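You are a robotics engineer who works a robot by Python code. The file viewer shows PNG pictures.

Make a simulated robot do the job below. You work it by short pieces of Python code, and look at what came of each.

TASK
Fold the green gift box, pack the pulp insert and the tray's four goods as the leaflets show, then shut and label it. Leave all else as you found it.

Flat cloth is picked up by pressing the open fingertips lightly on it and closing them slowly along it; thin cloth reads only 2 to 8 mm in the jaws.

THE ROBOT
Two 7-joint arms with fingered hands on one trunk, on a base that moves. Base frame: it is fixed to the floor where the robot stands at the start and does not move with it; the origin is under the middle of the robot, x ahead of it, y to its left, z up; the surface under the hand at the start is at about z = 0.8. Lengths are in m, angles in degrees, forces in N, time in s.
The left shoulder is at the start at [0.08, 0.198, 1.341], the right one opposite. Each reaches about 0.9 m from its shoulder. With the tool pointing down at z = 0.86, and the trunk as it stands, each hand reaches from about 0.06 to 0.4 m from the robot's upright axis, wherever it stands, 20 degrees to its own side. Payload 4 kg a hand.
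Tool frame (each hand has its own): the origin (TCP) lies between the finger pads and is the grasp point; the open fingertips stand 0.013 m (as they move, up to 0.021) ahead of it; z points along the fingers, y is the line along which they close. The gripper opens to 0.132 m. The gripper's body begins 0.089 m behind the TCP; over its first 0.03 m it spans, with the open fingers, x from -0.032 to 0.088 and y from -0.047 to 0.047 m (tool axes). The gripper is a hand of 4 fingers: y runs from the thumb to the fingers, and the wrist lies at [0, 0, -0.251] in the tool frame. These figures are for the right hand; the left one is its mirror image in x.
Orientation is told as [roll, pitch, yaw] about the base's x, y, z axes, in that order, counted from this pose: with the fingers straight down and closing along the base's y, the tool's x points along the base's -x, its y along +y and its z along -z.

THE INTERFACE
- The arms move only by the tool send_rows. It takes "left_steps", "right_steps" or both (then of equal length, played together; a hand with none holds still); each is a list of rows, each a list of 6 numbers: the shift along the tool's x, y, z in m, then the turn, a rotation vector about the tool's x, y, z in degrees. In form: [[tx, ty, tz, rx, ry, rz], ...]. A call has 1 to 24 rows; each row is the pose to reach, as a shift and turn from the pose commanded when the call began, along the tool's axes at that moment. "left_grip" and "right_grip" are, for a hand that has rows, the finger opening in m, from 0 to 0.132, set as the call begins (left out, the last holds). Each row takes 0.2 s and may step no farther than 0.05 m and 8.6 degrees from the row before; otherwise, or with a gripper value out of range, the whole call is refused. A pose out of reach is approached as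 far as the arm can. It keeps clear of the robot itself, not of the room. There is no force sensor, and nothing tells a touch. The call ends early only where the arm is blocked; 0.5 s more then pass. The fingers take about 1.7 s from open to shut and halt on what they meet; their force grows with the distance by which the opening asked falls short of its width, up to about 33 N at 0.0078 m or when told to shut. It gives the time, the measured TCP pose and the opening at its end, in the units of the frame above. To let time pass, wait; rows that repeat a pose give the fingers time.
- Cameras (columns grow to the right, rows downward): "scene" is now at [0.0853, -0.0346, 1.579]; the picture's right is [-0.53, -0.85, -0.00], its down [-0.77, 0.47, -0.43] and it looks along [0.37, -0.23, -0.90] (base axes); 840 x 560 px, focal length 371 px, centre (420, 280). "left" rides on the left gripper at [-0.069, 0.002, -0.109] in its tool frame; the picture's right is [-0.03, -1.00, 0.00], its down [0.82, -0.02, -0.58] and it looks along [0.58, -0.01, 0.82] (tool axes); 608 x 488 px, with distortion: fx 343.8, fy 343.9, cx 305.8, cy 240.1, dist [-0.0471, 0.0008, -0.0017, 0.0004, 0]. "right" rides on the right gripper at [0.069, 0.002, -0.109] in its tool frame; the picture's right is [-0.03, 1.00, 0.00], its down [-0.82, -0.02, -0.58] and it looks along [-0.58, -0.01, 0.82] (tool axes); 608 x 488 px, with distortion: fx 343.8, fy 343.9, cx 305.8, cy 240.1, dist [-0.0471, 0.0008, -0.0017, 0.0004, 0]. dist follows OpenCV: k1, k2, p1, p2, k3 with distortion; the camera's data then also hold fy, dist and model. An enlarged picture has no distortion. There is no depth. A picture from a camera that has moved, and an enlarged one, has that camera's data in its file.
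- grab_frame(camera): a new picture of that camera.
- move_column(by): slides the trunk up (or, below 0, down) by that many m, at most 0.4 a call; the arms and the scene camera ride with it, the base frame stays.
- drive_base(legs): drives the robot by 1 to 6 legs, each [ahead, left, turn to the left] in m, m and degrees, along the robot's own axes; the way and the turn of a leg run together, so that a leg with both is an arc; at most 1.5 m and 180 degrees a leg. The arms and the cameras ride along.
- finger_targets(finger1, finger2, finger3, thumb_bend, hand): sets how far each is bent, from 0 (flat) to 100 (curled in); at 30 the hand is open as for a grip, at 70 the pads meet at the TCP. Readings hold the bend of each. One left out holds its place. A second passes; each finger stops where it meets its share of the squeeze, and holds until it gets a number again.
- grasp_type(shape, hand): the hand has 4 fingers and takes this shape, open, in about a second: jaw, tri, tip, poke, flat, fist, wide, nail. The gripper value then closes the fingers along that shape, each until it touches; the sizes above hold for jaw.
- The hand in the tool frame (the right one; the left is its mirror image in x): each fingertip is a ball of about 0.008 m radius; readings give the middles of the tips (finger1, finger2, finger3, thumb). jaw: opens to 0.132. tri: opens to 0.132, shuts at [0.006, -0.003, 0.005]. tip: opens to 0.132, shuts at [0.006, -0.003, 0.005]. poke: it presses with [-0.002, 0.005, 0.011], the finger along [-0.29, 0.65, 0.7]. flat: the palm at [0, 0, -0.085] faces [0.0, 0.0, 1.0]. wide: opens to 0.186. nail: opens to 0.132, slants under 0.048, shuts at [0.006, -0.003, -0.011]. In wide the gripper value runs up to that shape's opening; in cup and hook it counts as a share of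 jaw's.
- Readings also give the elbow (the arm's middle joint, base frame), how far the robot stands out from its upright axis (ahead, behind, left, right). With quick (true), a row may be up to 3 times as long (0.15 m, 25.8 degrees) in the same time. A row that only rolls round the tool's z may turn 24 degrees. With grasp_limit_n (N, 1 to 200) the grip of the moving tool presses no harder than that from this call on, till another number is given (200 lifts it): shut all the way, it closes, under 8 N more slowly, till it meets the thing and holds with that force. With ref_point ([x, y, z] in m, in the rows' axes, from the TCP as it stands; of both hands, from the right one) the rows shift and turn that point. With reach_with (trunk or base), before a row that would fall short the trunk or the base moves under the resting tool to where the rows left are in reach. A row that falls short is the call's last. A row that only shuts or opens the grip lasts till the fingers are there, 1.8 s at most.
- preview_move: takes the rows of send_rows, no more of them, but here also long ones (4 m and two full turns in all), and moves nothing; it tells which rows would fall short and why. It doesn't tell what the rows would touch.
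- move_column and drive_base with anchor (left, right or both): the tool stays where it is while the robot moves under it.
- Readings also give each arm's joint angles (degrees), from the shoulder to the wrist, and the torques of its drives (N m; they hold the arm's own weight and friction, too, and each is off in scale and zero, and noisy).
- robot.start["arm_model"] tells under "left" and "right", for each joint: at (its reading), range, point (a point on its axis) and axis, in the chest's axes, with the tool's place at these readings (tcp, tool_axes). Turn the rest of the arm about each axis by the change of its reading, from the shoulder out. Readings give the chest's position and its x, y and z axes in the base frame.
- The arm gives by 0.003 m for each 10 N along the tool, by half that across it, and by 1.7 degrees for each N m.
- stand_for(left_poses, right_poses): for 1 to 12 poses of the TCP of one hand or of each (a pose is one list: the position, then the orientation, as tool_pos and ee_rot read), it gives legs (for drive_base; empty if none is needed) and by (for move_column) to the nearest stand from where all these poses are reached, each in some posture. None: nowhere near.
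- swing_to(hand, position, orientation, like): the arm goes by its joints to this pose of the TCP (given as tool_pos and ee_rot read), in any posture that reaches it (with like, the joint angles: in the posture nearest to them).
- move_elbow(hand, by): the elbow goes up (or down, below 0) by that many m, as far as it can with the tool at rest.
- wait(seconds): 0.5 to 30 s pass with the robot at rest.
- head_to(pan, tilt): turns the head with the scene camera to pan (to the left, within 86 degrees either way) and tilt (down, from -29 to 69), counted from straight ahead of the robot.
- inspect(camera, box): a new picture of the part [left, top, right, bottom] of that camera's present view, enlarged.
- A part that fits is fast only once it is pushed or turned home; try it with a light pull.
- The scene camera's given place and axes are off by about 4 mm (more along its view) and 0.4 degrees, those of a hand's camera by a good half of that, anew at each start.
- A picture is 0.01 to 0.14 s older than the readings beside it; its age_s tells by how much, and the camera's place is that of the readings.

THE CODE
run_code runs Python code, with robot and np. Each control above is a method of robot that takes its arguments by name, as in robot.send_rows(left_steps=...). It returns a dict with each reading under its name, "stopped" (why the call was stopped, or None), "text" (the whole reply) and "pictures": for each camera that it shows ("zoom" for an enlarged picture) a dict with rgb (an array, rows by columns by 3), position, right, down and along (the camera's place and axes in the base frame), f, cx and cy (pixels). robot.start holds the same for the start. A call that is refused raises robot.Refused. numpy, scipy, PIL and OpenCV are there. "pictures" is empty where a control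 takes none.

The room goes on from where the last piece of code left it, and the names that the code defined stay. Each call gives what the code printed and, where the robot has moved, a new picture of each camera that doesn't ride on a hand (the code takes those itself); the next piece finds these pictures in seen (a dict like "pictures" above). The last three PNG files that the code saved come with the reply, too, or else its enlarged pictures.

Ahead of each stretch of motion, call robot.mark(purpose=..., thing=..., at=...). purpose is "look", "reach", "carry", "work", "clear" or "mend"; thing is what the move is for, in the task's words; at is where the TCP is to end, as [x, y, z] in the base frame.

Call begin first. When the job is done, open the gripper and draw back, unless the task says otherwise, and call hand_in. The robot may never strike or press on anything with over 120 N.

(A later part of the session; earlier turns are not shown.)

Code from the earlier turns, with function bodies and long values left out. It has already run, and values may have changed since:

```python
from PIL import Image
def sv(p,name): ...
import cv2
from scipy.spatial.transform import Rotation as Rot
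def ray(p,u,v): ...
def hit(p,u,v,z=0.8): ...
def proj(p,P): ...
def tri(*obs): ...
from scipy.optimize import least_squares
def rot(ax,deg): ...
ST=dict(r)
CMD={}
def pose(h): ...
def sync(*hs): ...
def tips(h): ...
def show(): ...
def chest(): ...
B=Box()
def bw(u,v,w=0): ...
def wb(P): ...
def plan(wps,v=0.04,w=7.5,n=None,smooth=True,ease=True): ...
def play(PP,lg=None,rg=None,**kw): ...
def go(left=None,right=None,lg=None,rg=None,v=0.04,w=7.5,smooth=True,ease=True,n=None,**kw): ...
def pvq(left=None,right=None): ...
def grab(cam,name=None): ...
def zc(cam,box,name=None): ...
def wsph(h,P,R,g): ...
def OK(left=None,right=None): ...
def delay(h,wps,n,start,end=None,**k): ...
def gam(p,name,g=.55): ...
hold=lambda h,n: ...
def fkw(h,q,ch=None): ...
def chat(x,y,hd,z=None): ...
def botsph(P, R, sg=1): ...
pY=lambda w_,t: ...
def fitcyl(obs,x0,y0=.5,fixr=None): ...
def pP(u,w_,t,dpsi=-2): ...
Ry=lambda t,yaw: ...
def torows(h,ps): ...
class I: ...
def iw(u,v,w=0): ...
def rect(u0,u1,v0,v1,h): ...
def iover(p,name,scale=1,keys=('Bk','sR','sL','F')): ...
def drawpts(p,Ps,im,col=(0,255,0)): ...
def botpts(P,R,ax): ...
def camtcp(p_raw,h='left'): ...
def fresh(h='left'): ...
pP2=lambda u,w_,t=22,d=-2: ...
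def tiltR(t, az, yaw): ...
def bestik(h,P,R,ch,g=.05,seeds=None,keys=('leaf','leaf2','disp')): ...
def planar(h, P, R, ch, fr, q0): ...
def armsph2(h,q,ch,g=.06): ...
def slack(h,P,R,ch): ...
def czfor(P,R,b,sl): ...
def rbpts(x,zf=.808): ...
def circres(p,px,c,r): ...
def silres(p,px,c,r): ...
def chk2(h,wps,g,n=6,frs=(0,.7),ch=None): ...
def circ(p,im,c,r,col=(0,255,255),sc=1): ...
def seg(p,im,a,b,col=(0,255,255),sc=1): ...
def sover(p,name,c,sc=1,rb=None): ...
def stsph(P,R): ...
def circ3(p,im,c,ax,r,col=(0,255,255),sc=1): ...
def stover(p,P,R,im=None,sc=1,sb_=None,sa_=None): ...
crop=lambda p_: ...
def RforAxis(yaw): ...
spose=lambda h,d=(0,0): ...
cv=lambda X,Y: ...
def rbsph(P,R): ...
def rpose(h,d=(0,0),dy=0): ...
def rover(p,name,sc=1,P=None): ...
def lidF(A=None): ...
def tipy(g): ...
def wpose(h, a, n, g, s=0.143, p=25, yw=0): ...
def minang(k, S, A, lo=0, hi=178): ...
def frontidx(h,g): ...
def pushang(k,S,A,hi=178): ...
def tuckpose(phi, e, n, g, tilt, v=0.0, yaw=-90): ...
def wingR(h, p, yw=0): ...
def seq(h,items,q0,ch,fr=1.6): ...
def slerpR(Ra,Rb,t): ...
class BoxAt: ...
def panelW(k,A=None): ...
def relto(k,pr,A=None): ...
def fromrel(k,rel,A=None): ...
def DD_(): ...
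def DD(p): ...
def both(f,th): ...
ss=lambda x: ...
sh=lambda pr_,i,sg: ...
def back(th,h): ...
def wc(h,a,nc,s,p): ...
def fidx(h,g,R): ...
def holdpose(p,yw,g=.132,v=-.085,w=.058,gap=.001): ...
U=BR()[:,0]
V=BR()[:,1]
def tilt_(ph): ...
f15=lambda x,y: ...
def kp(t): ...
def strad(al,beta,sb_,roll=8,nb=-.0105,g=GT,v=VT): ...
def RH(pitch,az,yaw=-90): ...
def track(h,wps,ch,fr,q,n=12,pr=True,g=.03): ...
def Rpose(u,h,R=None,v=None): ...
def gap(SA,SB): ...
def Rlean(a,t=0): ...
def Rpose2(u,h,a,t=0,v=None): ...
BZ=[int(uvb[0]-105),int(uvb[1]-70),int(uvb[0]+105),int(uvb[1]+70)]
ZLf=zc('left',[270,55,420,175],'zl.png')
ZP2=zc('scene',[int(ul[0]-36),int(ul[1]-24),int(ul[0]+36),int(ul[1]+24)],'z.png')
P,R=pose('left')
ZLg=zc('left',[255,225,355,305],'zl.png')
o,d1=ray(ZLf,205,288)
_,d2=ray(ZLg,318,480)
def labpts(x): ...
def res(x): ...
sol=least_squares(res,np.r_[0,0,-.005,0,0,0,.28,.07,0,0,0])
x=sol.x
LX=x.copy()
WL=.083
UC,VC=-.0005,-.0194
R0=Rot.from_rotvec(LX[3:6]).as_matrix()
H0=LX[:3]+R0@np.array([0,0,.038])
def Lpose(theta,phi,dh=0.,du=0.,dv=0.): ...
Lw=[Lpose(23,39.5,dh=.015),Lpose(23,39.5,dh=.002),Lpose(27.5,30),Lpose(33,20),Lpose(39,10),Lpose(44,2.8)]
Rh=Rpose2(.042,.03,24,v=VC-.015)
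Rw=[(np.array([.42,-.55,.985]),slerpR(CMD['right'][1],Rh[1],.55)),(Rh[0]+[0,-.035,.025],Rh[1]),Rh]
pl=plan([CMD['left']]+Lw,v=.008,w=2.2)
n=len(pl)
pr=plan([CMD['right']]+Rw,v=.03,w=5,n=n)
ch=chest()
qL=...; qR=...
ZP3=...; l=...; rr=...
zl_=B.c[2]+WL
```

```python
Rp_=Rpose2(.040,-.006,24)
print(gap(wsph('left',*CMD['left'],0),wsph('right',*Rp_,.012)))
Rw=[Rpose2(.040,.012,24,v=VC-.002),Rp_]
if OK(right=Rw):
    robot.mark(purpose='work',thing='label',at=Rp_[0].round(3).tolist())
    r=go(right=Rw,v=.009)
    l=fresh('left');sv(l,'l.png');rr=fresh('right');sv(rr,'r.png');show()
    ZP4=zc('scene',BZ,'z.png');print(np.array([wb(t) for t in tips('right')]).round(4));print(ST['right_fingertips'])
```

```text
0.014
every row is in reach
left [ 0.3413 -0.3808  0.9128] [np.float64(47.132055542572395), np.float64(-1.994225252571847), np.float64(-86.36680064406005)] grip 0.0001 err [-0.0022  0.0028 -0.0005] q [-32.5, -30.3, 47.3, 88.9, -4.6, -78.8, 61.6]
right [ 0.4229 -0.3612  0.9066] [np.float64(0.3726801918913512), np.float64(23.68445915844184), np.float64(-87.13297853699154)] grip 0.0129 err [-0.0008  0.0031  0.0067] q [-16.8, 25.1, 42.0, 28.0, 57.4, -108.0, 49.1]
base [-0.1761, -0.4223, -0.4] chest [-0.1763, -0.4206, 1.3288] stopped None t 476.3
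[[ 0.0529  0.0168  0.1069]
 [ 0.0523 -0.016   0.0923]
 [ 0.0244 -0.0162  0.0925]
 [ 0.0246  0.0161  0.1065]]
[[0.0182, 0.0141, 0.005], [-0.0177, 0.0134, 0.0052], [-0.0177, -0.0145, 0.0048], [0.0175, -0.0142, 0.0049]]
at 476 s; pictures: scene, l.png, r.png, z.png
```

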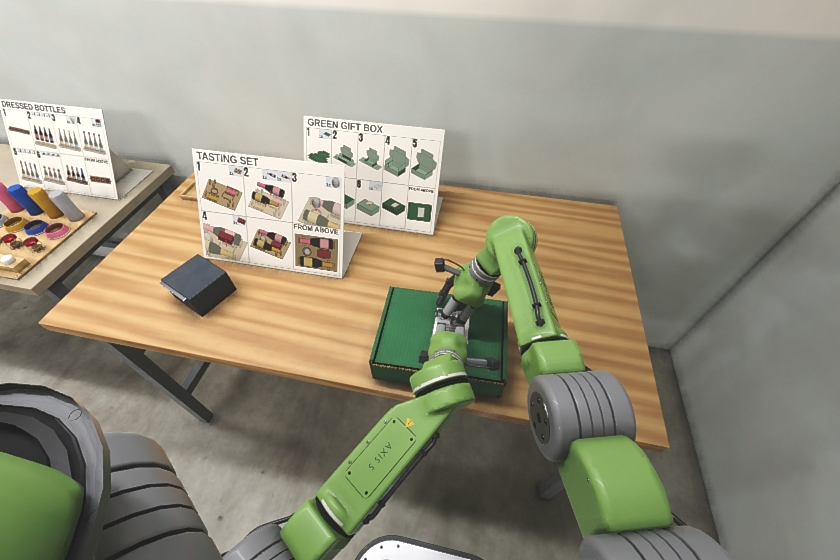

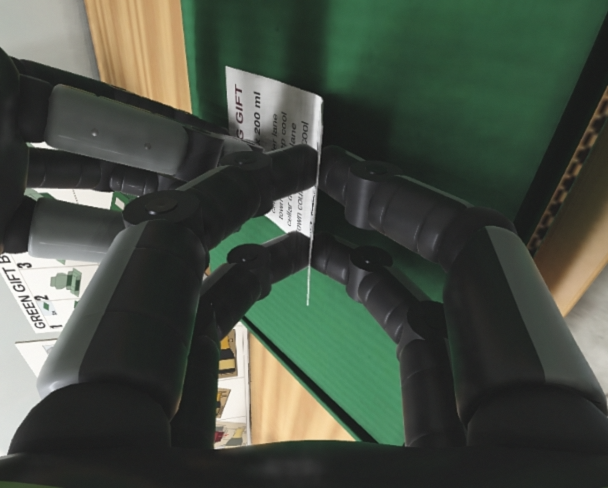

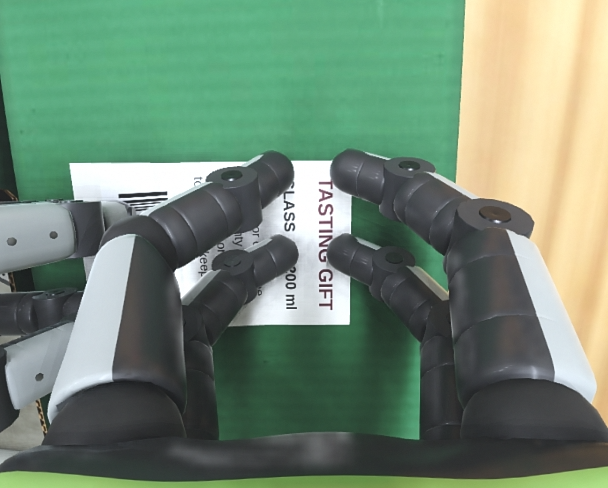

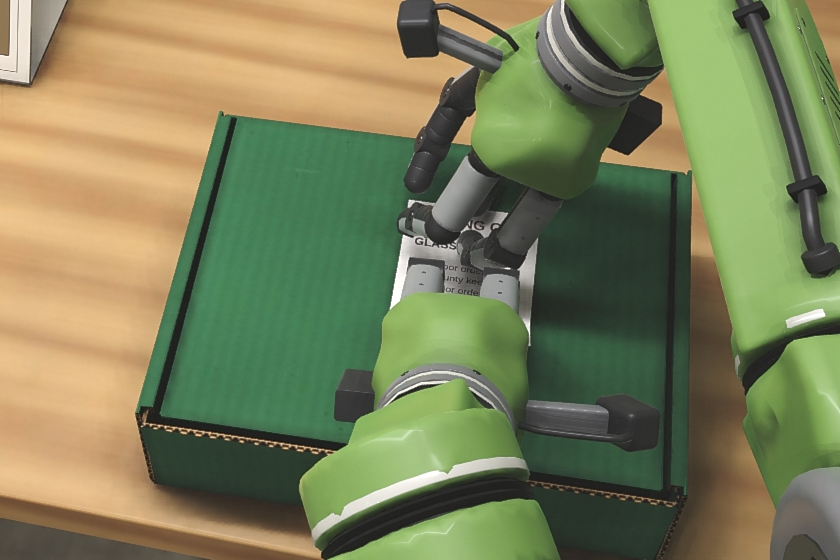

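```python
p=CMD['left'];a1=(p[0]-U*.024+[0,0,.016],p[1]);a2=(p[0]-U*.04+V*.012+[0,0,.04],p[1])
Lpk=(np.array([.38,-.15,1.0]),RH(46,4))
Lw2=[(np.array([.315,-.31,.985]),slerpR(p[1],Lpk[1],.4)),Lpk]
chk2('left',[a1,a2]+Lw2,.05,n=6)
if OK(left=[a1,a2]+Lw2):
    robot.mark(purpose='clear',thing='label',at=Lpk[0].round(3).tolist())
    ps=hold('left',1)+plan([p,a1,a2],v=.014)
    r=play({'left':ps,'right':hold('right',len(ps))},lg=.013,rg=.012,grasp_limit_n=200)
    l=fresh('left');sv(l,'l.png');rr=fresh('right');sv(rr,'r.png');show()
    ZP5=zc('scene',BZ,'z.png')
```

```text
[ 0.344 -0.384  0.913] slack 0.254  | e0.000 0.366 0.404 | e0.000 0.366 0.404 [-33. -35.  57.  81.  -6. -77.  62.]
[ 0.305 -0.377  0.948] slack 0.303  | e0.000 0.393 0.451 | e0.000 0.393 0.451 [-36. -44.  63.  89.  -5. -83.  65.]
[ 0.308 -0.339  0.976] slack 0.333  | e0.000 0.373 0.453 | e0.000 0.373 0.453 [-29. -48.  66.  94.   1. -85.  57.]
[ 0.32  -0.291  0.988] slack 0.346  | e0.000 0.339 0.445 | e0.000 0.339 0.445 [-18. -50.  68.  96.   9. -85.  46.]
[ 0.335 -0.245  0.994] slack 0.344  | e0.000 0.304 0.432 | e0.000 0.304 0.432 [ -7. -47.  67.  96.  17. -85.  36.]
[ 0.356 -0.198  0.999] slack 0.330  | e0.000 0.268 0.415 | e0.000 0.268 0.415 [  3. -41.  66.  94.  25. -88.  27.]
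[ 0.38 -0.15  1.  ] slack 0.303  | e0.000 0.231 0.393 | e0.000 0.231 0.393 [ 11. -32.  63.  89.  32. -91.  20.]
every row is in reach
left [ 0.3005 -0.3724  0.9526] [np.float64(47.09052130426709), np.float64(-2.0661286812809894), np.float64(-86.58446647835027)] grip 0.0141 err [-0.0025  0.0011 -0.0008] q [-35.3, -39.2, 52.2, 98.8, -2.3, -86.8, 64.2]
right [ 0.4236 -0.3611  0.9079] [np.float64(0.6119366395764014), np.float64(23.68264027795769), np.float64(-87.02675803256305)] grip 0.0126 err [-0.0001  0.0032  0.0081] q [-16.8, 24.9, 42.0, 28.3, 57.2, -107.7, 48.9]
base [-0.1761, -0.4222, -0.4] chest [-0.1758, -0.4205, 1.3285] stopped None t 479.0
at 479 s; pictures: scene, l.png, r.png, z.png
```

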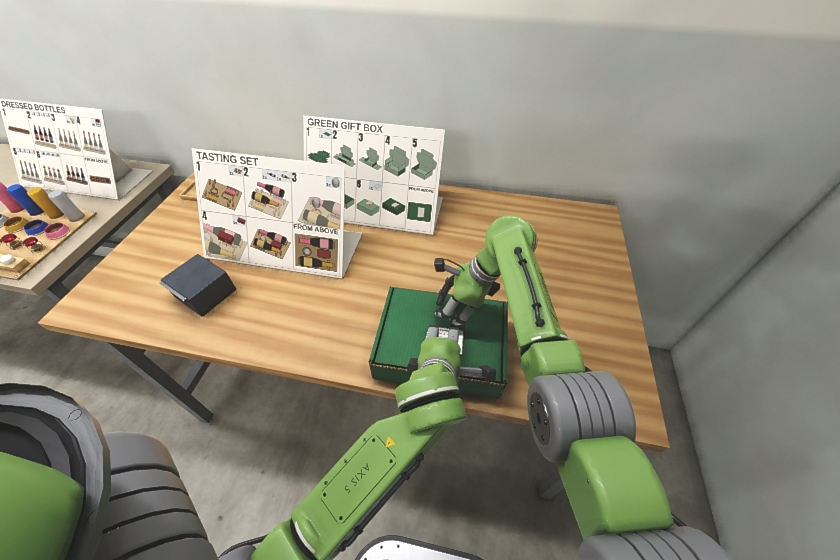

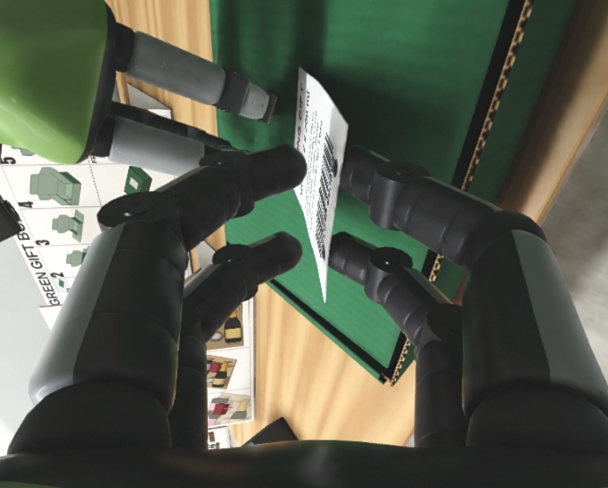

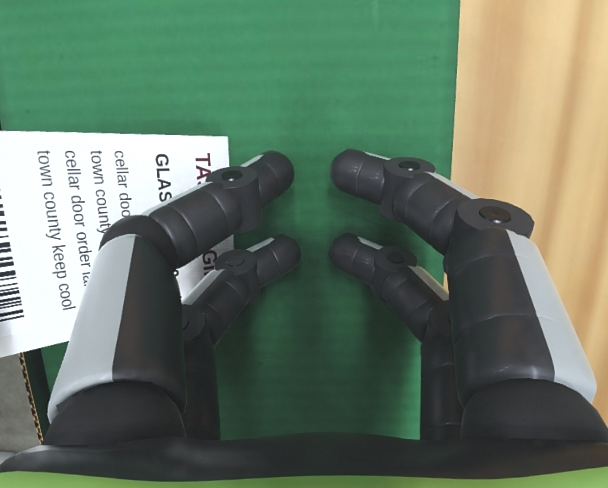

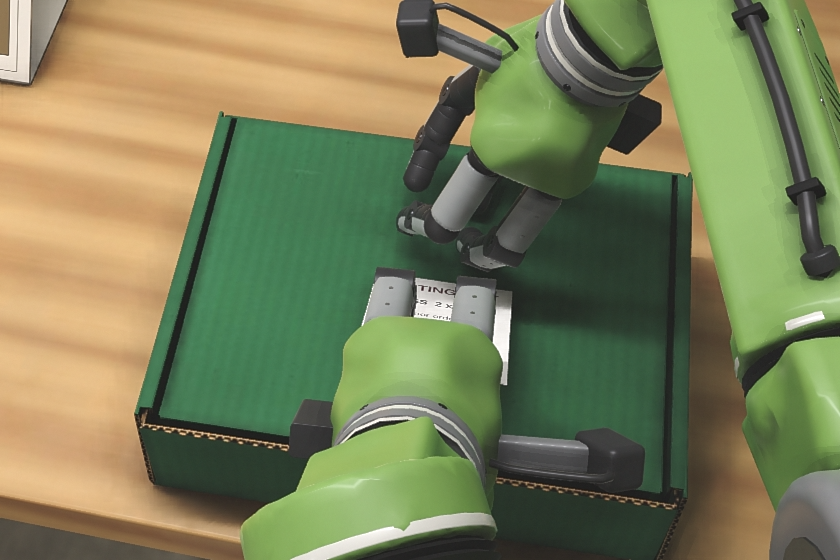

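```python
print(r['text'])
ZLh=zc('left',[230,45,400,200],'zl.png');ZRh=zc('right',[220,190,420,350],'zr.png')
ul=proj(ZP5,[bw(.03,-.02,.09)]);s=grab('scene');ul=proj(s,[bw(.02,-.02,.09)])[0]
ZP6=zc('scene',[int(ul[0]-36),int(ul[1]-24),int(ul[0]+36),int(ul[1]+24)],'z.png')
```

```text
clock: 479.0
left_tool_pos: [0.3025, -0.372, 0.9514]
left_ee_rot: [47.1, -2.2, -86.5]
left_grip_width: 0.0141
left_shape: jaw
left_bend: [69.0, 69.0, 67.0, 65.0]
left_fingertips: [[-0.0177, 0.0097, 0.0042], [0.0178, 0.0107, 0.0036], [0.0178, -0.0126, 0.0062], [-0.0182, -0.0149, 0.005]]
left_joint angles: [-35.3, -39.2, 52.2, 98.8, -2.3, -86.8, 64.2]
left_joint torques: [-0.09, 7.03, 9.68, 7.5, -1.05, 0.24, 0.15]
left_elbow: [-0.124, -0.201, 1.0447]
right_tool_pos: [0.4249, -0.3626, 0.9062]
right_ee_rot: [0.8, 23.7, -87.1]
right_grip_width: 0.0126
right_shape: jaw
right_bend: [66.0, 67.0, 67.0, 66.0]
right_fingertips: [[0.0182, 0.0141, 0.005], [-0.0182, 0.0142, 0.0049], [-0.0182, -0.0135, 0.0048], [0.0175, -0.0142, 0.0049]]
right_joint angles: [-16.8, 24.9, 42.0, 28.3, 57.2, -107.7, 48.9]
right_joint torques: [-0.45, 9.35, 7.53, 2.01, -0.46, -0.37, -0.08]
right_elbow: [0.1305, -0.5489, 1.1434]
left joints allow a turn about the tool's z of: [230.0, -100.0]
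right joints allow a turn about the tool's z of: [130.0, -230.0]
trunk travel left (down, up): [-0.742, 0.098]
robot x, y, heading: [-0.1761, -0.4222, -0.4]
stands out: [0.665, 0.275, 0.341, 0.282]
chest position: [-0.1758, -0.4205, 1.3285]
chest axes: [[1.0, -0.0052, -0.0005], [0.0052, 1.0, -0.0002], [0.0005, 0.0002, 1.0]]
head pan, tilt: [12.0, 50.0]
at 479 s; pictures: zl.png, zr.png, z.png
```

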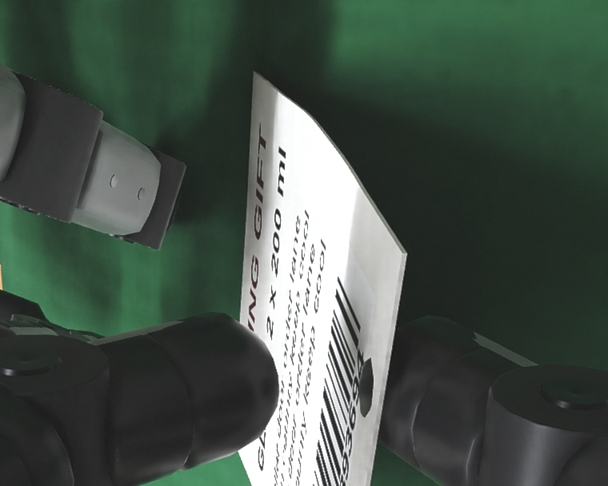

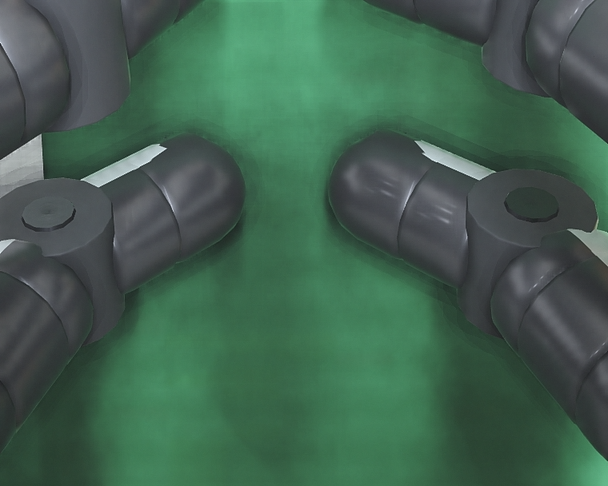

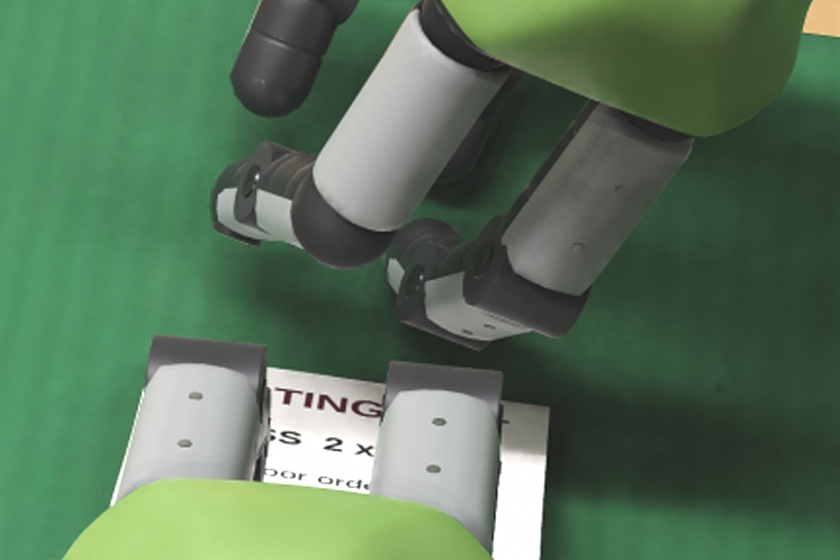

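```python
P,R=pose('left')
for nm,a,b in(('farR',(549,407),(254,72)),):
    X,e=tri((ZP6,*a),(ZLh,*b));print(nm,wb(X).round(4),e,((X-P)@R).round(4))
X,e=tri((ZP5,507,384),(ZLh,406,252));print('nearR',wb(X).round(4),e,((X-P)@R).round(4))
X,e=tri((rr,228,137),(ZP5,372,276));print('farL',wb(X).round(4),e,((X-P)@R).round(4))
X,e=tri((ZP6,482,349),(ZLh,186,163));print('nail R',wb(X).round(4),e)
X,e=tri((ZP6,400,320),(ZLh,162,248));print('nail L',wb(X).round(4),e)
def shift(a,b,c,w=22):
    ga=cv2.cvtColor(a['rgb'],cv2.COLOR_RGB2GRAY).astype(np.float32);gb=cv2.cvtColor(b['rgb'],cv2.COLOR_RGB2GRAY).astype(np.float32)
    ga=cv2.resize(ga[c[1]-w:c[1]+w,c[0]-w:c[0]+w],None,fx=8,fy=8,interpolation=cv2.INTER_CUBIC);gb=cv2.resize(gb[c[1]-w-6:c[1]+w+6,c[0]-w-6:c[0]+w+6],None,fx=8,fy=8,interpolation=cv2.INTER_CUBIC)
    m=cv2.matchTemplate(gb,ga,cv2.TM_CCOEFF_NORMED);i=np.unravel_index(m.argmax(),m.shape);return (i[1]/8-6,i[0]/8-6)
for c in((155,482),(222,120),(150,415),(670,492),(30,80)): print(c,shift(ZP3,ZP4,c,16),shift(ZP4,ZP5,c,16))
im=np.hstack([cv2.resize(p_['rgb'][395:455,125:195],None,fx=4,fy=4,interpolation=cv2.INTER_CUBIC) for p_ in(ZP3,ZP4,ZP5)]);im2=np.hstack([cv2.resize(p_['rgb'][465:525,630:700],None,fx=4,fy=4,interpolation=cv2.INTER_CUBIC) for p_ in(ZP3,ZP4,ZP5)])
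Image.fromarray(np.vstack([im,im2])).save('a.png')
ZLi=zc('left',[235,80,310,140],'zl.png');Image.fromarray(gam(ZLi['rgb'],.55) if False else (255*(ZLi['rgb']/255.)**.55).astype(np.uint8)).save('zl.png')
```

```text
farR [ 0.0023 -0.0449  0.0807] [0.0005, 0.0005] [-0.0361  0.0066  0.1109]
nearR [-0.0923 -0.0448  0.1453] [0.0005, 0.0005] [-0.0371 -0.0105 -0.0023]
farL [0.0023 0.0334 0.0783] [0.0004, 0.0004] [0.0422 0.0076 0.1114]
nail R [ 0.0023 -0.0307  0.097 ] [0.0008, 0.0008]
nail L [ 0.0036 -0.0152  0.1013] [0.0005, 0.0005]
(155, 482) (np.float64(0.875), np.float64(-1.375)) (np.float64(-0.875), np.float64(0.875))
(222, 120) (np.float64(0.75), np.float64(-0.375)) (np.float64(0.125), np.float64(0.5))
(150, 415) (np.float64(1.0), np.float64(-1.75)) (np.float64(-1.0), np.float64(0.875))
(670, 492) (np.float64(-0.25), np.float64(-2.0)) (np.float64(-0.5), np.float64(2.5))
(30, 80) (np.float64(1.0), np.float64(0.0)) (np.float64(-0.125), np.float64(-0.25))
at 479 s; pictures: a.png, zl.png
```

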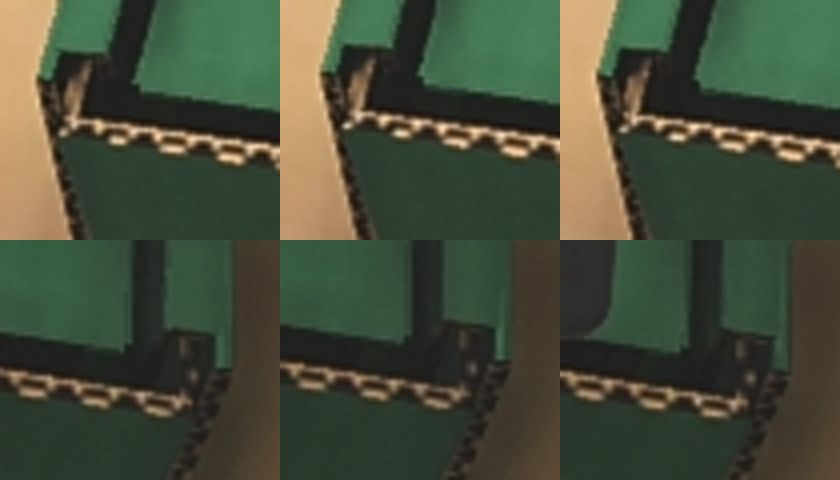

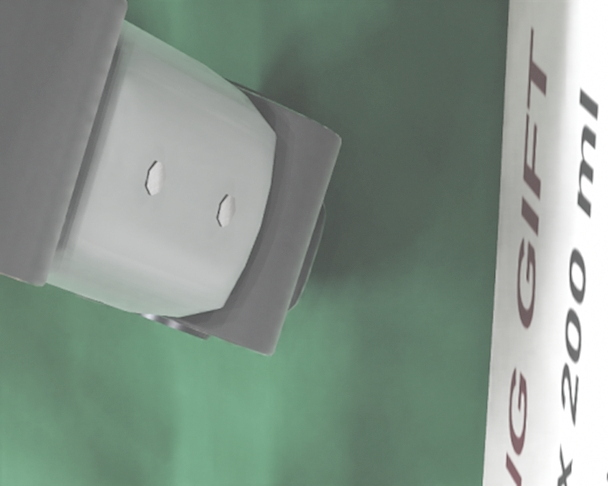

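```python
Rcmd_old=CMD['right'];print(Rcmd_old[0],pose('right')[0])
print(robot.preview_move(right_steps=[[0,0,0,0,0,0]])['text'])
sync('right')
for h_ in(.0,-.006,-.015):
    print(h_,pvq(left=[Lpose(44,2.8)],right=[Rpose2(.040,h_,24)]))
print(pvq(left=[Lpose(44,2.8)],right=[Rpose2(.025,-.006,24)]))
print(pvq(left=[Lpose(44,2.8)],right=[Rpose2(.0,-.006,24)]))
print(pvq(left=[Lpose(44,2.8)],right=[Rpose2(-.03,-.006,24)]))
```

```text
[ 0.4237 -0.3643  0.8999] [ 0.4236 -0.3611  0.9079]
every row is in reach
right fingertips at the last pose, as now bent (base frame): [[0.436, -0.344, 0.902], [0.437, -0.376, 0.888], [0.41, -0.378, 0.888], [0.408, -0.345, 0.902]]
0.0 every row is in reach
-0.006 every row is in reach
-0.015 every row is in reach
every row is in reach
every row is in reach
every row is in reach
at 479 s; pictures: scene
```

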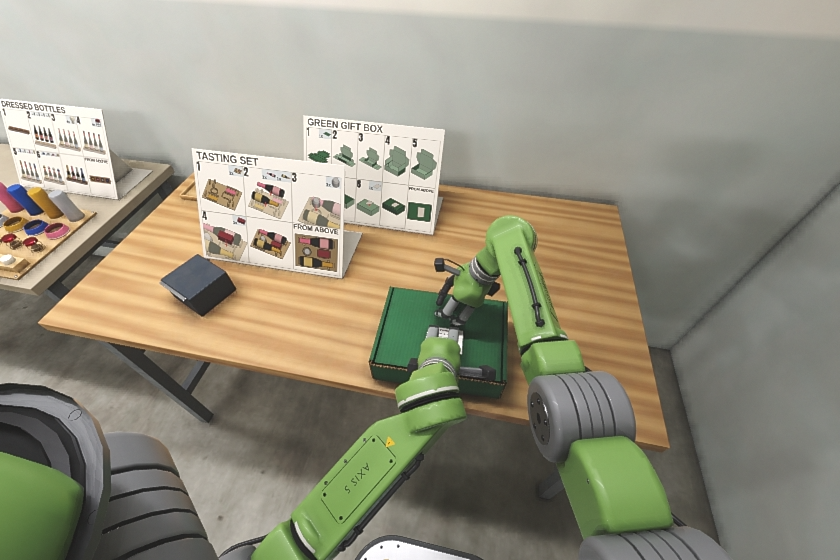

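```python
CMD['right']=Rcmd_old
tz=tips('right')[:,2];print('tips z',tz, 'w',tz-B.c[2])
for w_ in(.078,.081,.084,.087):
    a=wb(hit(rr,300,161,B.c[2]+w_));b=wb(hit(rr,300,324.5,B.c[2]+w_));c=wb(hit(rr,350,324,B.c[2]+w_))
    print(w_,a.round(4),b.round(4),c.round(4),'width %.4f'%(a[1]-b[1]))
# lid back edge in R cam vs scene
o,d1=ray(ZP5,235,117);_,d2=ray(ZP5,672,174);n=np.cross(d1,d2)
for p_,pt in((rr,(459,2)),(rr,(452,200)),(l,(209,2)),(l,(215,130))):
    o2,d=ray(p_,*pt);X=o2+d*((o-o2)@n)/(d@n);print('back edge',wb(X).round(4))
o,d1=ray(rr,459,2);_,d2=ray(rr,452,200);n=np.cross(d1,d2)
for p_,pt in((l,(209,2)),(l,(215,130))):
    o2,d=ray(p_,*pt);X=o2+d*((o-o2)@n)/(d@n);print('back edge R+L',wb(X).round(4))
ZLj=zc('left',[340,310,440,390],'zl.png');ZLk=zc('left',[190,0,340,120],'zl2.png')
qR=np.array(ST['right_joint angles'],float);p_,R_,pts=fkw('right',qR,chest());print(p_,np.round(pts,3))
```

```text
tips z [0.9108 0.8963 0.8961 0.9103] w [0.1083 0.0938 0.0936 0.1078]
0.078 [0.0337 0.0227 0.078 ] [ 0.0316 -0.0556  0.078 ] [ 0.0562 -0.0559  0.078 ] width 0.0783
0.081 [0.0337 0.0226 0.081 ] [ 0.0317 -0.0542  0.081 ] [ 0.0558 -0.0545  0.081 ] width 0.0768
0.084 [0.0338 0.0226 0.084 ] [ 0.0318 -0.0527  0.084 ] [ 0.0554 -0.053   0.084 ] width 0.0753
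0.087 [0.0338 0.0225 0.087 ] [ 0.0319 -0.0513  0.087 ] [ 0.0551 -0.0516  0.087 ] width 0.0738
back edge [0.1006 0.0855 0.0808]
back edge [0.1038 0.0037 0.0756]
back edge [ 0.0979 -0.074   0.082 ]
back edge [0.0954 0.0155 0.0865]
back edge R+L [ 0.1033 -0.074   0.0789]
back edge R+L [0.1002 0.0171 0.0838]
[ 0.4232 -0.3612  0.9056] [[-0.099 -0.617  1.429]
 [-0.099 -0.617  1.329]
 [-0.031 -0.597  1.177]
 [ 0.131 -0.549  1.144]
 [ 0.227 -0.521  1.117]
 [ 0.425 -0.462  1.136]
 [ 0.425 -0.434  1.072]]
at 479 s; pictures: zl.png, zl2.png
```

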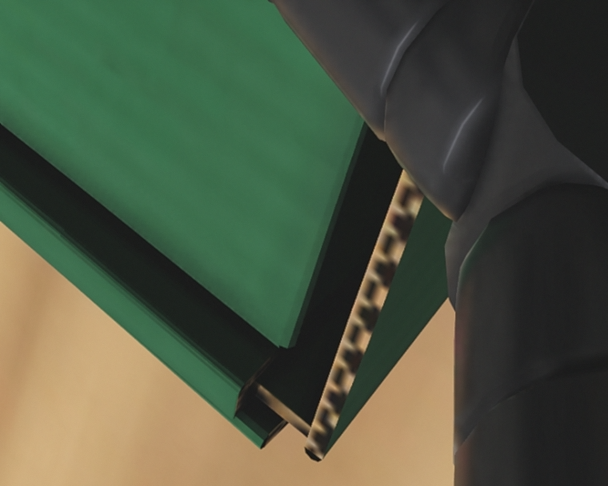

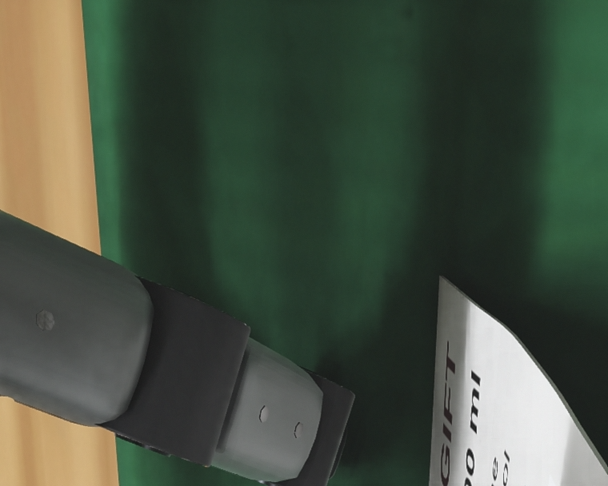

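```python
print(robot.preview_move(left_steps=[[0,0,0,0,0,0]])['text'],tips('left').round(3))
qL=np.array(ST['left_joint angles'],float);qR=np.array(ST['right_joint angles'],float)
def gap2(SA,SB):
    D=np.linalg.norm(SA[:,None,:3]-SB[None,:,:3],axis=2)-SA[:,None,3]-SB[None,:,3];i=np.unravel_index(D.argmin(),D.shape);return round(float(D.min()),3),(int(i[0]),int(i[1]))
def Rp3(u,v,h,a,yaw=-90,t=0):
    R=rot('z',B.psi)@rot('x',a)@Ry(t,yaw);S=wsph('right',np.zeros(3),R,.012)
    return bw(UC+u,VC+v,WL+h)-R@np.array([0,0,.005])+[0,0,(R@np.array([0,0,.005]))[2]-(S[:,2]-S[:,3]).min()],R
for dz in(0,.06):
  for b in[None,(-.15,-.47,0)]:
    ch=chat(*(b or ST['robot x, y, heading']),chest()[0][2]+dz)
    for th in(44,39):
        a,e=planar('left',*Lpose(th,2.8),ch,.55,qL);SA=armsph2('left',a,ch,0);s_=''
        for ro,yaw,u in((0,-90,.036),(8,-90,.036),(0,180,.022),(10,180,.022)):
            T=Rp3(u,-.010,0,ro,yaw);c,e2=planar('right',*T,ch,1.4,qR+[0,0,0,0,0,0,90*(yaw==180)]);SB=armsph2('right',c,ch,.012)
            s_+=' | %s arms %s hands %.3f sl %.3f e%.3f'%((ro,yaw),gap2(SA,SB[:32]),gap(SA[32:],SB[32:]),slack('right',*T,ch),e2)
        S=wsph('left',*Lpose(th,2.8),0.);print(dz,b,th,'low %.4f'%((S[:,2]-S[:,3]).min()-B.c[2]-WL),s_)
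ZLm=zc('left',[280,215,380,295],'zl.png');ZLn=zc('left',[300,130,375,190],'zl2.png')
```

```text
every row is in reach
left fingertips at the last pose, as now bent (base frame): [[0.313, -0.389, 0.958], [0.311, -0.353, 0.957], [0.296, -0.355, 0.939], [0.297, -0.391, 0.939]] [[ 0.311 -0.389  0.957]
 [ 0.309 -0.354  0.957]
 [ 0.295 -0.355  0.939]
 [ 0.295 -0.391  0.939]]
0 None 44 low 0.0099  | (0, -90) arms (0.011, (103, 22)) hands 0.013 sl 0.049 e0.000 | (8, -90) arms (0.025, (103, 22)) hands 0.015 sl 0.060 e0.000 | (0, 180) arms (0.004, (103, 22)) hands 0.018 sl 0.061 e0.000 | (10, 180) arms (0.024, (103, 22)) hands 0.018 sl 0.075 e0.000
0 None 39 low 0.0077  | (0, -90) arms (0.027, (103, 21)) hands 0.017 sl 0.049 e0.000 | (8, -90) arms (0.038, (103, 21)) hands 0.019 sl 0.060 e0.000 | (0, 180) arms (0.019, (103, 21)) hands 0.020 sl 0.061 e0.000 | (10, 180) arms (0.036, (103, 21)) hands 0.021 sl 0.075 e0.000
0 (-0.15, -0.47, 0) 44 low 0.0099  | (0, -90) arms (0.029, (103, 22)) hands 0.013 sl 0.052 e0.000 | (8, -90) arms (0.044, (103, 22)) hands 0.015 sl 0.066 e0.000 | (0, 180) arms (0.023, (103, 23)) hands 0.018 sl 0.063 e0.000 | (10, 180) arms (0.044, (103, 23)) hands 0.018 sl 0.081 e0.000
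0 (-0.15, -0.47, 0) 39 low 0.0077  | (0, -90) arms (0.044, (103, 21)) hands 0.017 sl 0.052 e0.000 | (8, -90) arms (0.057, (103, 21)) hands 0.019 sl 0.066 e0.000 | (0, 180) arms (0.037, (103, 22)) hands 0.020 sl 0.063 e0.000 | (10, 180) arms (0.055, (103, 22)) hands 0.021 sl 0.081 e0.000
0.06 None 44 low 0.0099  | (0, -90) arms (0.033, (103, 23)) hands 0.013 sl 0.028 e0.000 | (8, -90) arms (0.043, (103, 23)) hands 0.015 sl 0.039 e0.000 | (0, 180) arms (0.023, (103, 23)) hands 0.018 sl 0.040 e0.000 | (10, 180) arms (0.038, (103, 23)) hands 0.018 sl 0.053 e0.000
0.06 None 39 low 0.0077  | (0, -90) arms (0.053, (103, 23)) hands 0.017 sl 0.028 e0.000 | (8, -90) arms (0.06, (103, 23)) hands 0.019 sl 0.039 e0.000 | (0, 180) arms (0.041, (103, 23)) hands 0.020 sl 0.040 e0.000 | (10, 180) arms (0.053, (103, 23)) hands 0.021 sl 0.053 e0.000
0.06 (-0.15, -0.47, 0) 44 low 0.0099  | (0, -90) arms (0.047, (103, 23)) hands 0.013 sl 0.031 e0.000 | (8, -90) arms (0.058, (103, 23)) hands 0.015 sl 0.045 e0.000 | (0, 180) arms (0.038, (103, 23)) hands 0.018 sl 0.042 e0.000 | (10, 180) arms (0.055, (103, 23)) hands 0.018 sl 0.059 e0.000
0.06 (-0.15, -0.47, 0) 39 low 0.0077  | (0, -90) arms (0.065, (103, 23)) hands 0.017 sl 0.031 e0.000 | (8, -90) arms (0.074, (103, 23)) hands 0.019 sl 0.045 e0.000 | (0, 180) arms (0.056, (103, 23)) hands 0.020 sl 0.042 e0.000 | (10, 180) arms (0.069, (103, 23)) hands 0.021 sl 0.059 e0.000
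at 479 s; pictures: scene, zl.png, zl2.png
```

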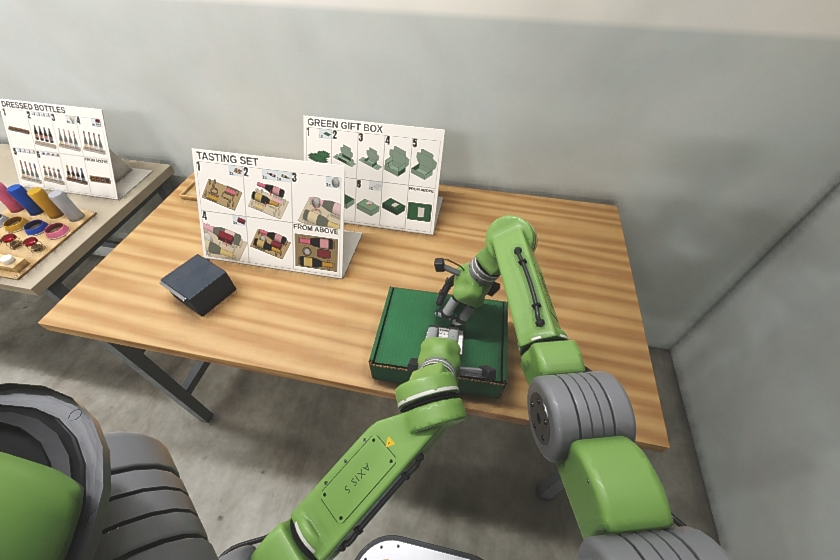

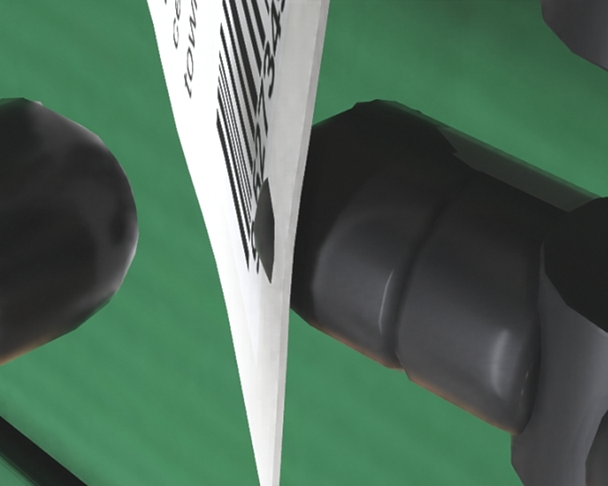

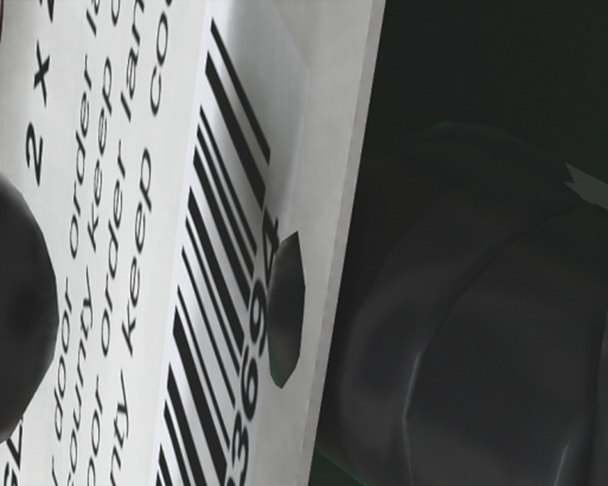

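```python
robot.mark(purpose='mend',thing='label',at=Lpose(40,2.8)[0].round(3).tolist())
r=play({'left':hold('left',1)},lg=0.,grasp_limit_n=6)
l=fresh('left');sv(l,'l0.png');print(ST['left_grip_width'],ST['left_fingertips'],ST['clock'])
ZLo=zc('left',[230,45,400,200],'zl.png')
```

```text
0.0086 [[-0.0185, 0.0027, 0.0021], [0.0176, 0.0049, 0.0033], [0.0176, -0.0084, 0.0032], [-0.0181, -0.0094, 0.0031]] 479.7
at 480 s; pictures: scene, l0.png, zl.png
```

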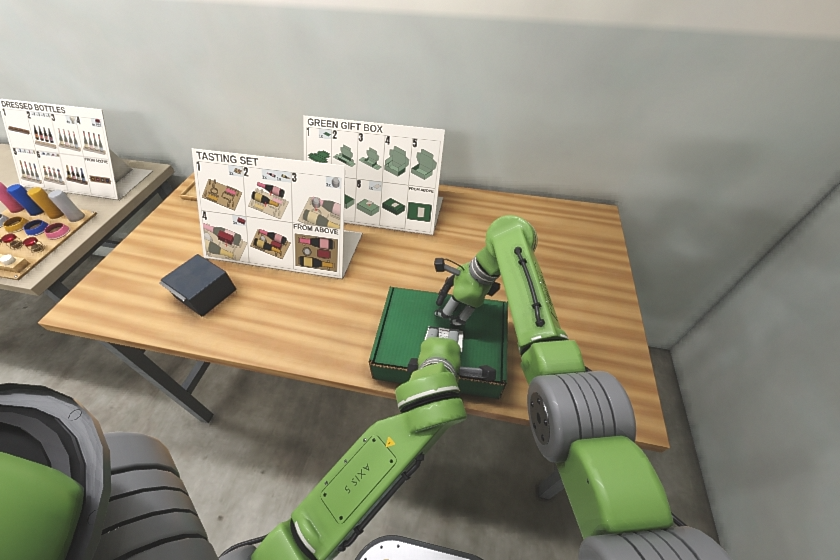

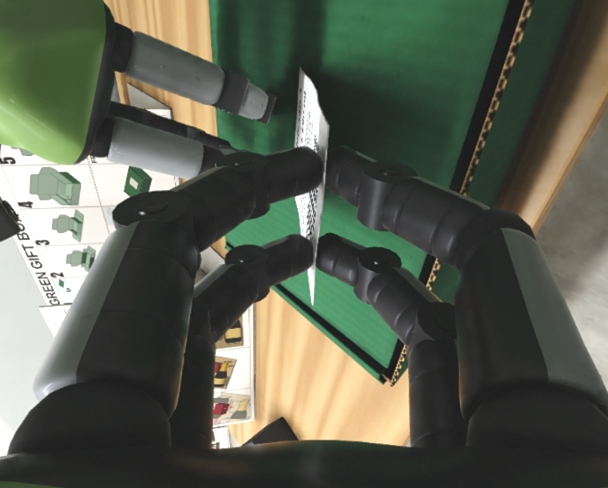

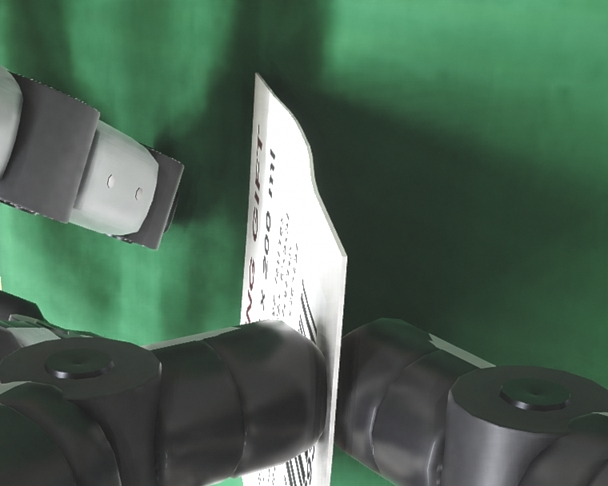

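```python
print(r['text'][:420])
l=fresh('left');sv(l,'l.png');ZLp=zc('left',[230,130,400,310],'zl.png')
print(robot.preview_move(left_steps=[[0,0,0,0,0,0]])['text'],tips('left').round(3))
rr=fresh('right');sv(rr,'r.png')
```

```text
clock: 479.7
left_tool_pos: [0.3026, -0.3721, 0.9512]
left_ee_rot: [47.0, -2.1, -86.5]
left_grip_width: 0.0086
left_shape: jaw
left_bend: [73.0, 72.0, 70.0, 67.0]
left_fingertips: [[-0.0185, 0.0027, 0.0021], [0.0176, 0.0049, 0.0033], [0.0176, -0.0084, 0.0032], [-0.0181, -0.0094, 0.0031]]
left_joint angles: [-35.4, -39.2, 52.1, 98.7, -2.4, -86.8, 64.2]
left_joint torques: [0.26, 6.09, 9.78, 7.86, -0.88, 0.42, 0.11]
le
every row is in reach
left fingertips at the last pose, as now bent (base frame): [[0.307, -0.39, 0.954], [0.307, -0.354, 0.954], [0.298, -0.354, 0.943], [0.299, -0.391, 0.944]] [[ 0.305 -0.391  0.954]
 [ 0.305 -0.355  0.953]
 [ 0.296 -0.355  0.943]
 [ 0.298 -0.391  0.944]]
at 480 s; pictures: scene, l.png, zl.png, r.png
```

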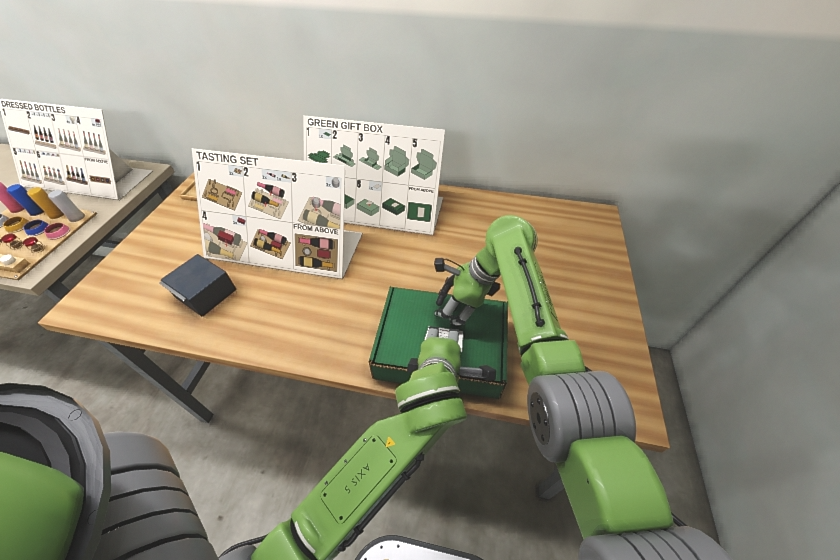

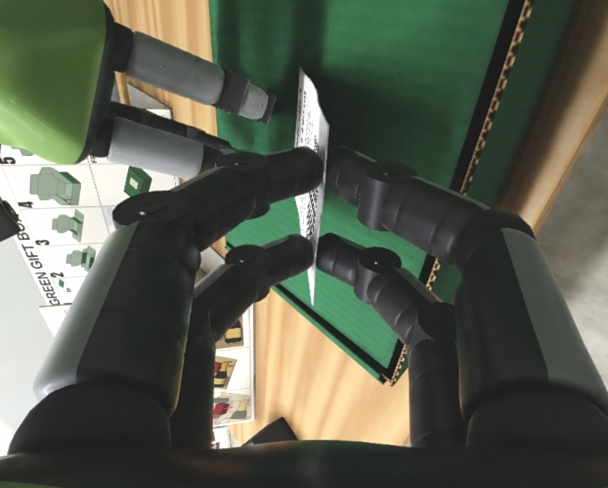

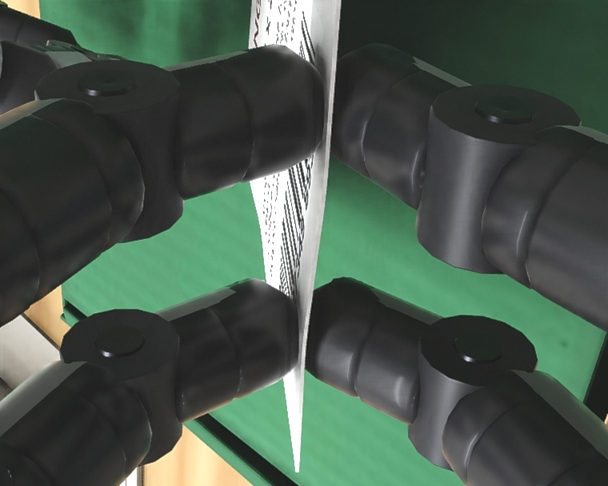

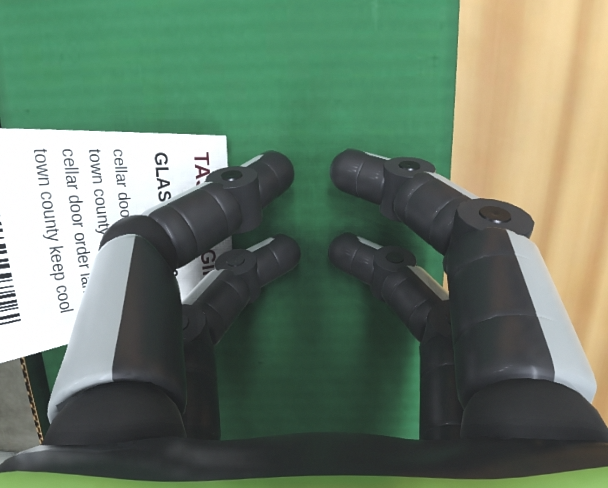

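```python
Rq=RH(38,B.psi)@R0.T
Lh=(bw(-.029,VC-.001,WL+.093),Rq);p=CMD['left']
Lw=[(p[0]+[0,0,.016]+U*.003,slerpR(p[1],Rq,.3)),(bw(-.06,-.014,WL+.094),slerpR(p[1],Rq,.8)),Lh]
Rh=Rp3(.045,-.075,.035,4);pr_=CMD['right']
Rw=[(pr_[0]+[.003,-.004,.022],pr_[1]),(bw(.05,VC-.045,WL+.05),slerpR(pr_[1],Rh[1],.5)),Rh]
pl=plan([p]+Lw,v=.009,w=2.5);n=len(pl);pr=delay('right',Rw,n,0,n-2,v=.02,w=4.5)
qL=np.array(ST['left_joint angles'],float);qR=np.array(ST['right_joint angles'],float);ch=chest()
for i in range(0,n):
    qL,e=planar('left',*pl[i],ch,.53,qL);qR,e2=planar('right',*pr[i],ch,1.4,qR)
    print(i,gap(armsph2('left',qL,ch,0),armsph2('right',qR,ch,.012)),end=' | ')
print(qR)
if OK(left=Lw,right=Rw):
    r=play({'left':pl,'right':pr},rg=.005)
    l=fresh('left');sv(l,'l.png');rr=fresh('right');sv(rr,'r.png');show();print(ST['left_fingertips'],ST['right_fingertips'],ST['right_joint torques'])
    ZP7=zc('scene',BZ,'z.png')
```

```text
Traceback (most recent call last):
  File "code327", line 6, in <module>
    pl=plan([p]+Lw,v=.009,w=2.5);n=len(pl);pr=delay('right',Rw,n,0,n-2,v=.02,w=4.5)
                                              ~~~~~^^^^^^^^^^^^^^^^^^^^^^^^^^^^^^^^
  File "code97", line 3, in delay
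    ps=plan([CMD[h]]+list(wps),n=end-start,**k);assert len(ps)==end-start,(len(ps),end-start)
                                                       ^^^^^^^^^^^^^^^^^^
AssertionError: (8, 7)
at 480 s; pictures: none, as the robot has not moved
```

```python
n=11;pl=plan([p]+Lw,v=.009,w=2.5,n=n);pr=delay('right',Rw,n,0,n-2,v=.02,w=4.5)
qL=np.array(ST['left_joint angles'],float);qR=np.array(ST['right_joint angles'],float);ch=chest();gs=[]
for i in range(0,n):
    qL,e=planar('left',*pl[i],ch,.53,qL);qR,e2=planar('right',*pr[i],ch,1.4,qR)
    gs.append(gap(armsph2('left',qL,ch,0),armsph2('right',qR,ch,.012)))
print(gs,qR)
if OK(left=Lw,right=Rw) and min(gs)>.015:
    r=play({'left':pl,'right':pr},rg=.005)
    l=fresh('left');sv(l,'l.png');rr=fresh('right');sv(rr,'r.png');show();print(ST['left_fingertips'],ST['right_fingertips'],ST['right_joint torques'])
    ZP7=zc('scene',BZ,'z.png')
```

```text
[0.038, 0.041, 0.043, 0.044, 0.046, 0.046, 0.043, 0.04, 0.035, 0.03, 0.028] [ -15.6471   26.9976   43.5555   31.1111   48.3455 -125.6857   57.7526]
every row is in reach
left [ 0.3555 -0.381   0.9782] [np.float64(52.909255073758175), np.float64(-1.9347047531214507), np.float64(-86.72308047694393)] grip 0.0062 err [-0.0005  0.0019 -0.0003] q [-33.1, -31.9, 52.4, 92.8, -6.4, -81.4, 60.4]
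right [ 0.431  -0.4506  0.9362] [np.float64(-0.3713408967290366), np.float64(3.7739096832952215), np.float64(-87.30087553423239)] grip 0.0049 err [-0.0019  0.0031  0.0013] q [-16.1, 25.4, 48.4, 26.9, 47.2, -124.4, 57.3]
base [-0.1761, -0.4222, -0.4] chest [-0.1747, -0.4222, 1.3298] stopped None t 482.4
[[-0.019, 0.0018, 0.0018], [0.0177, 0.0049, 0.002], [0.0173, -0.0087, 0.004], [-0.0183, -0.0101, 0.004]] [[0.0183, 0.0106, 0.0053], [-0.0179, 0.0101, 0.0046], [-0.0179, -0.0101, 0.005], [0.0177, -0.0115, 0.0057]] [-0.62, 17.61, 13.86, 5.2, 0.15, 0.06, -0.09]
at 482 s; pictures: scene, l.png, r.png, z.png
```

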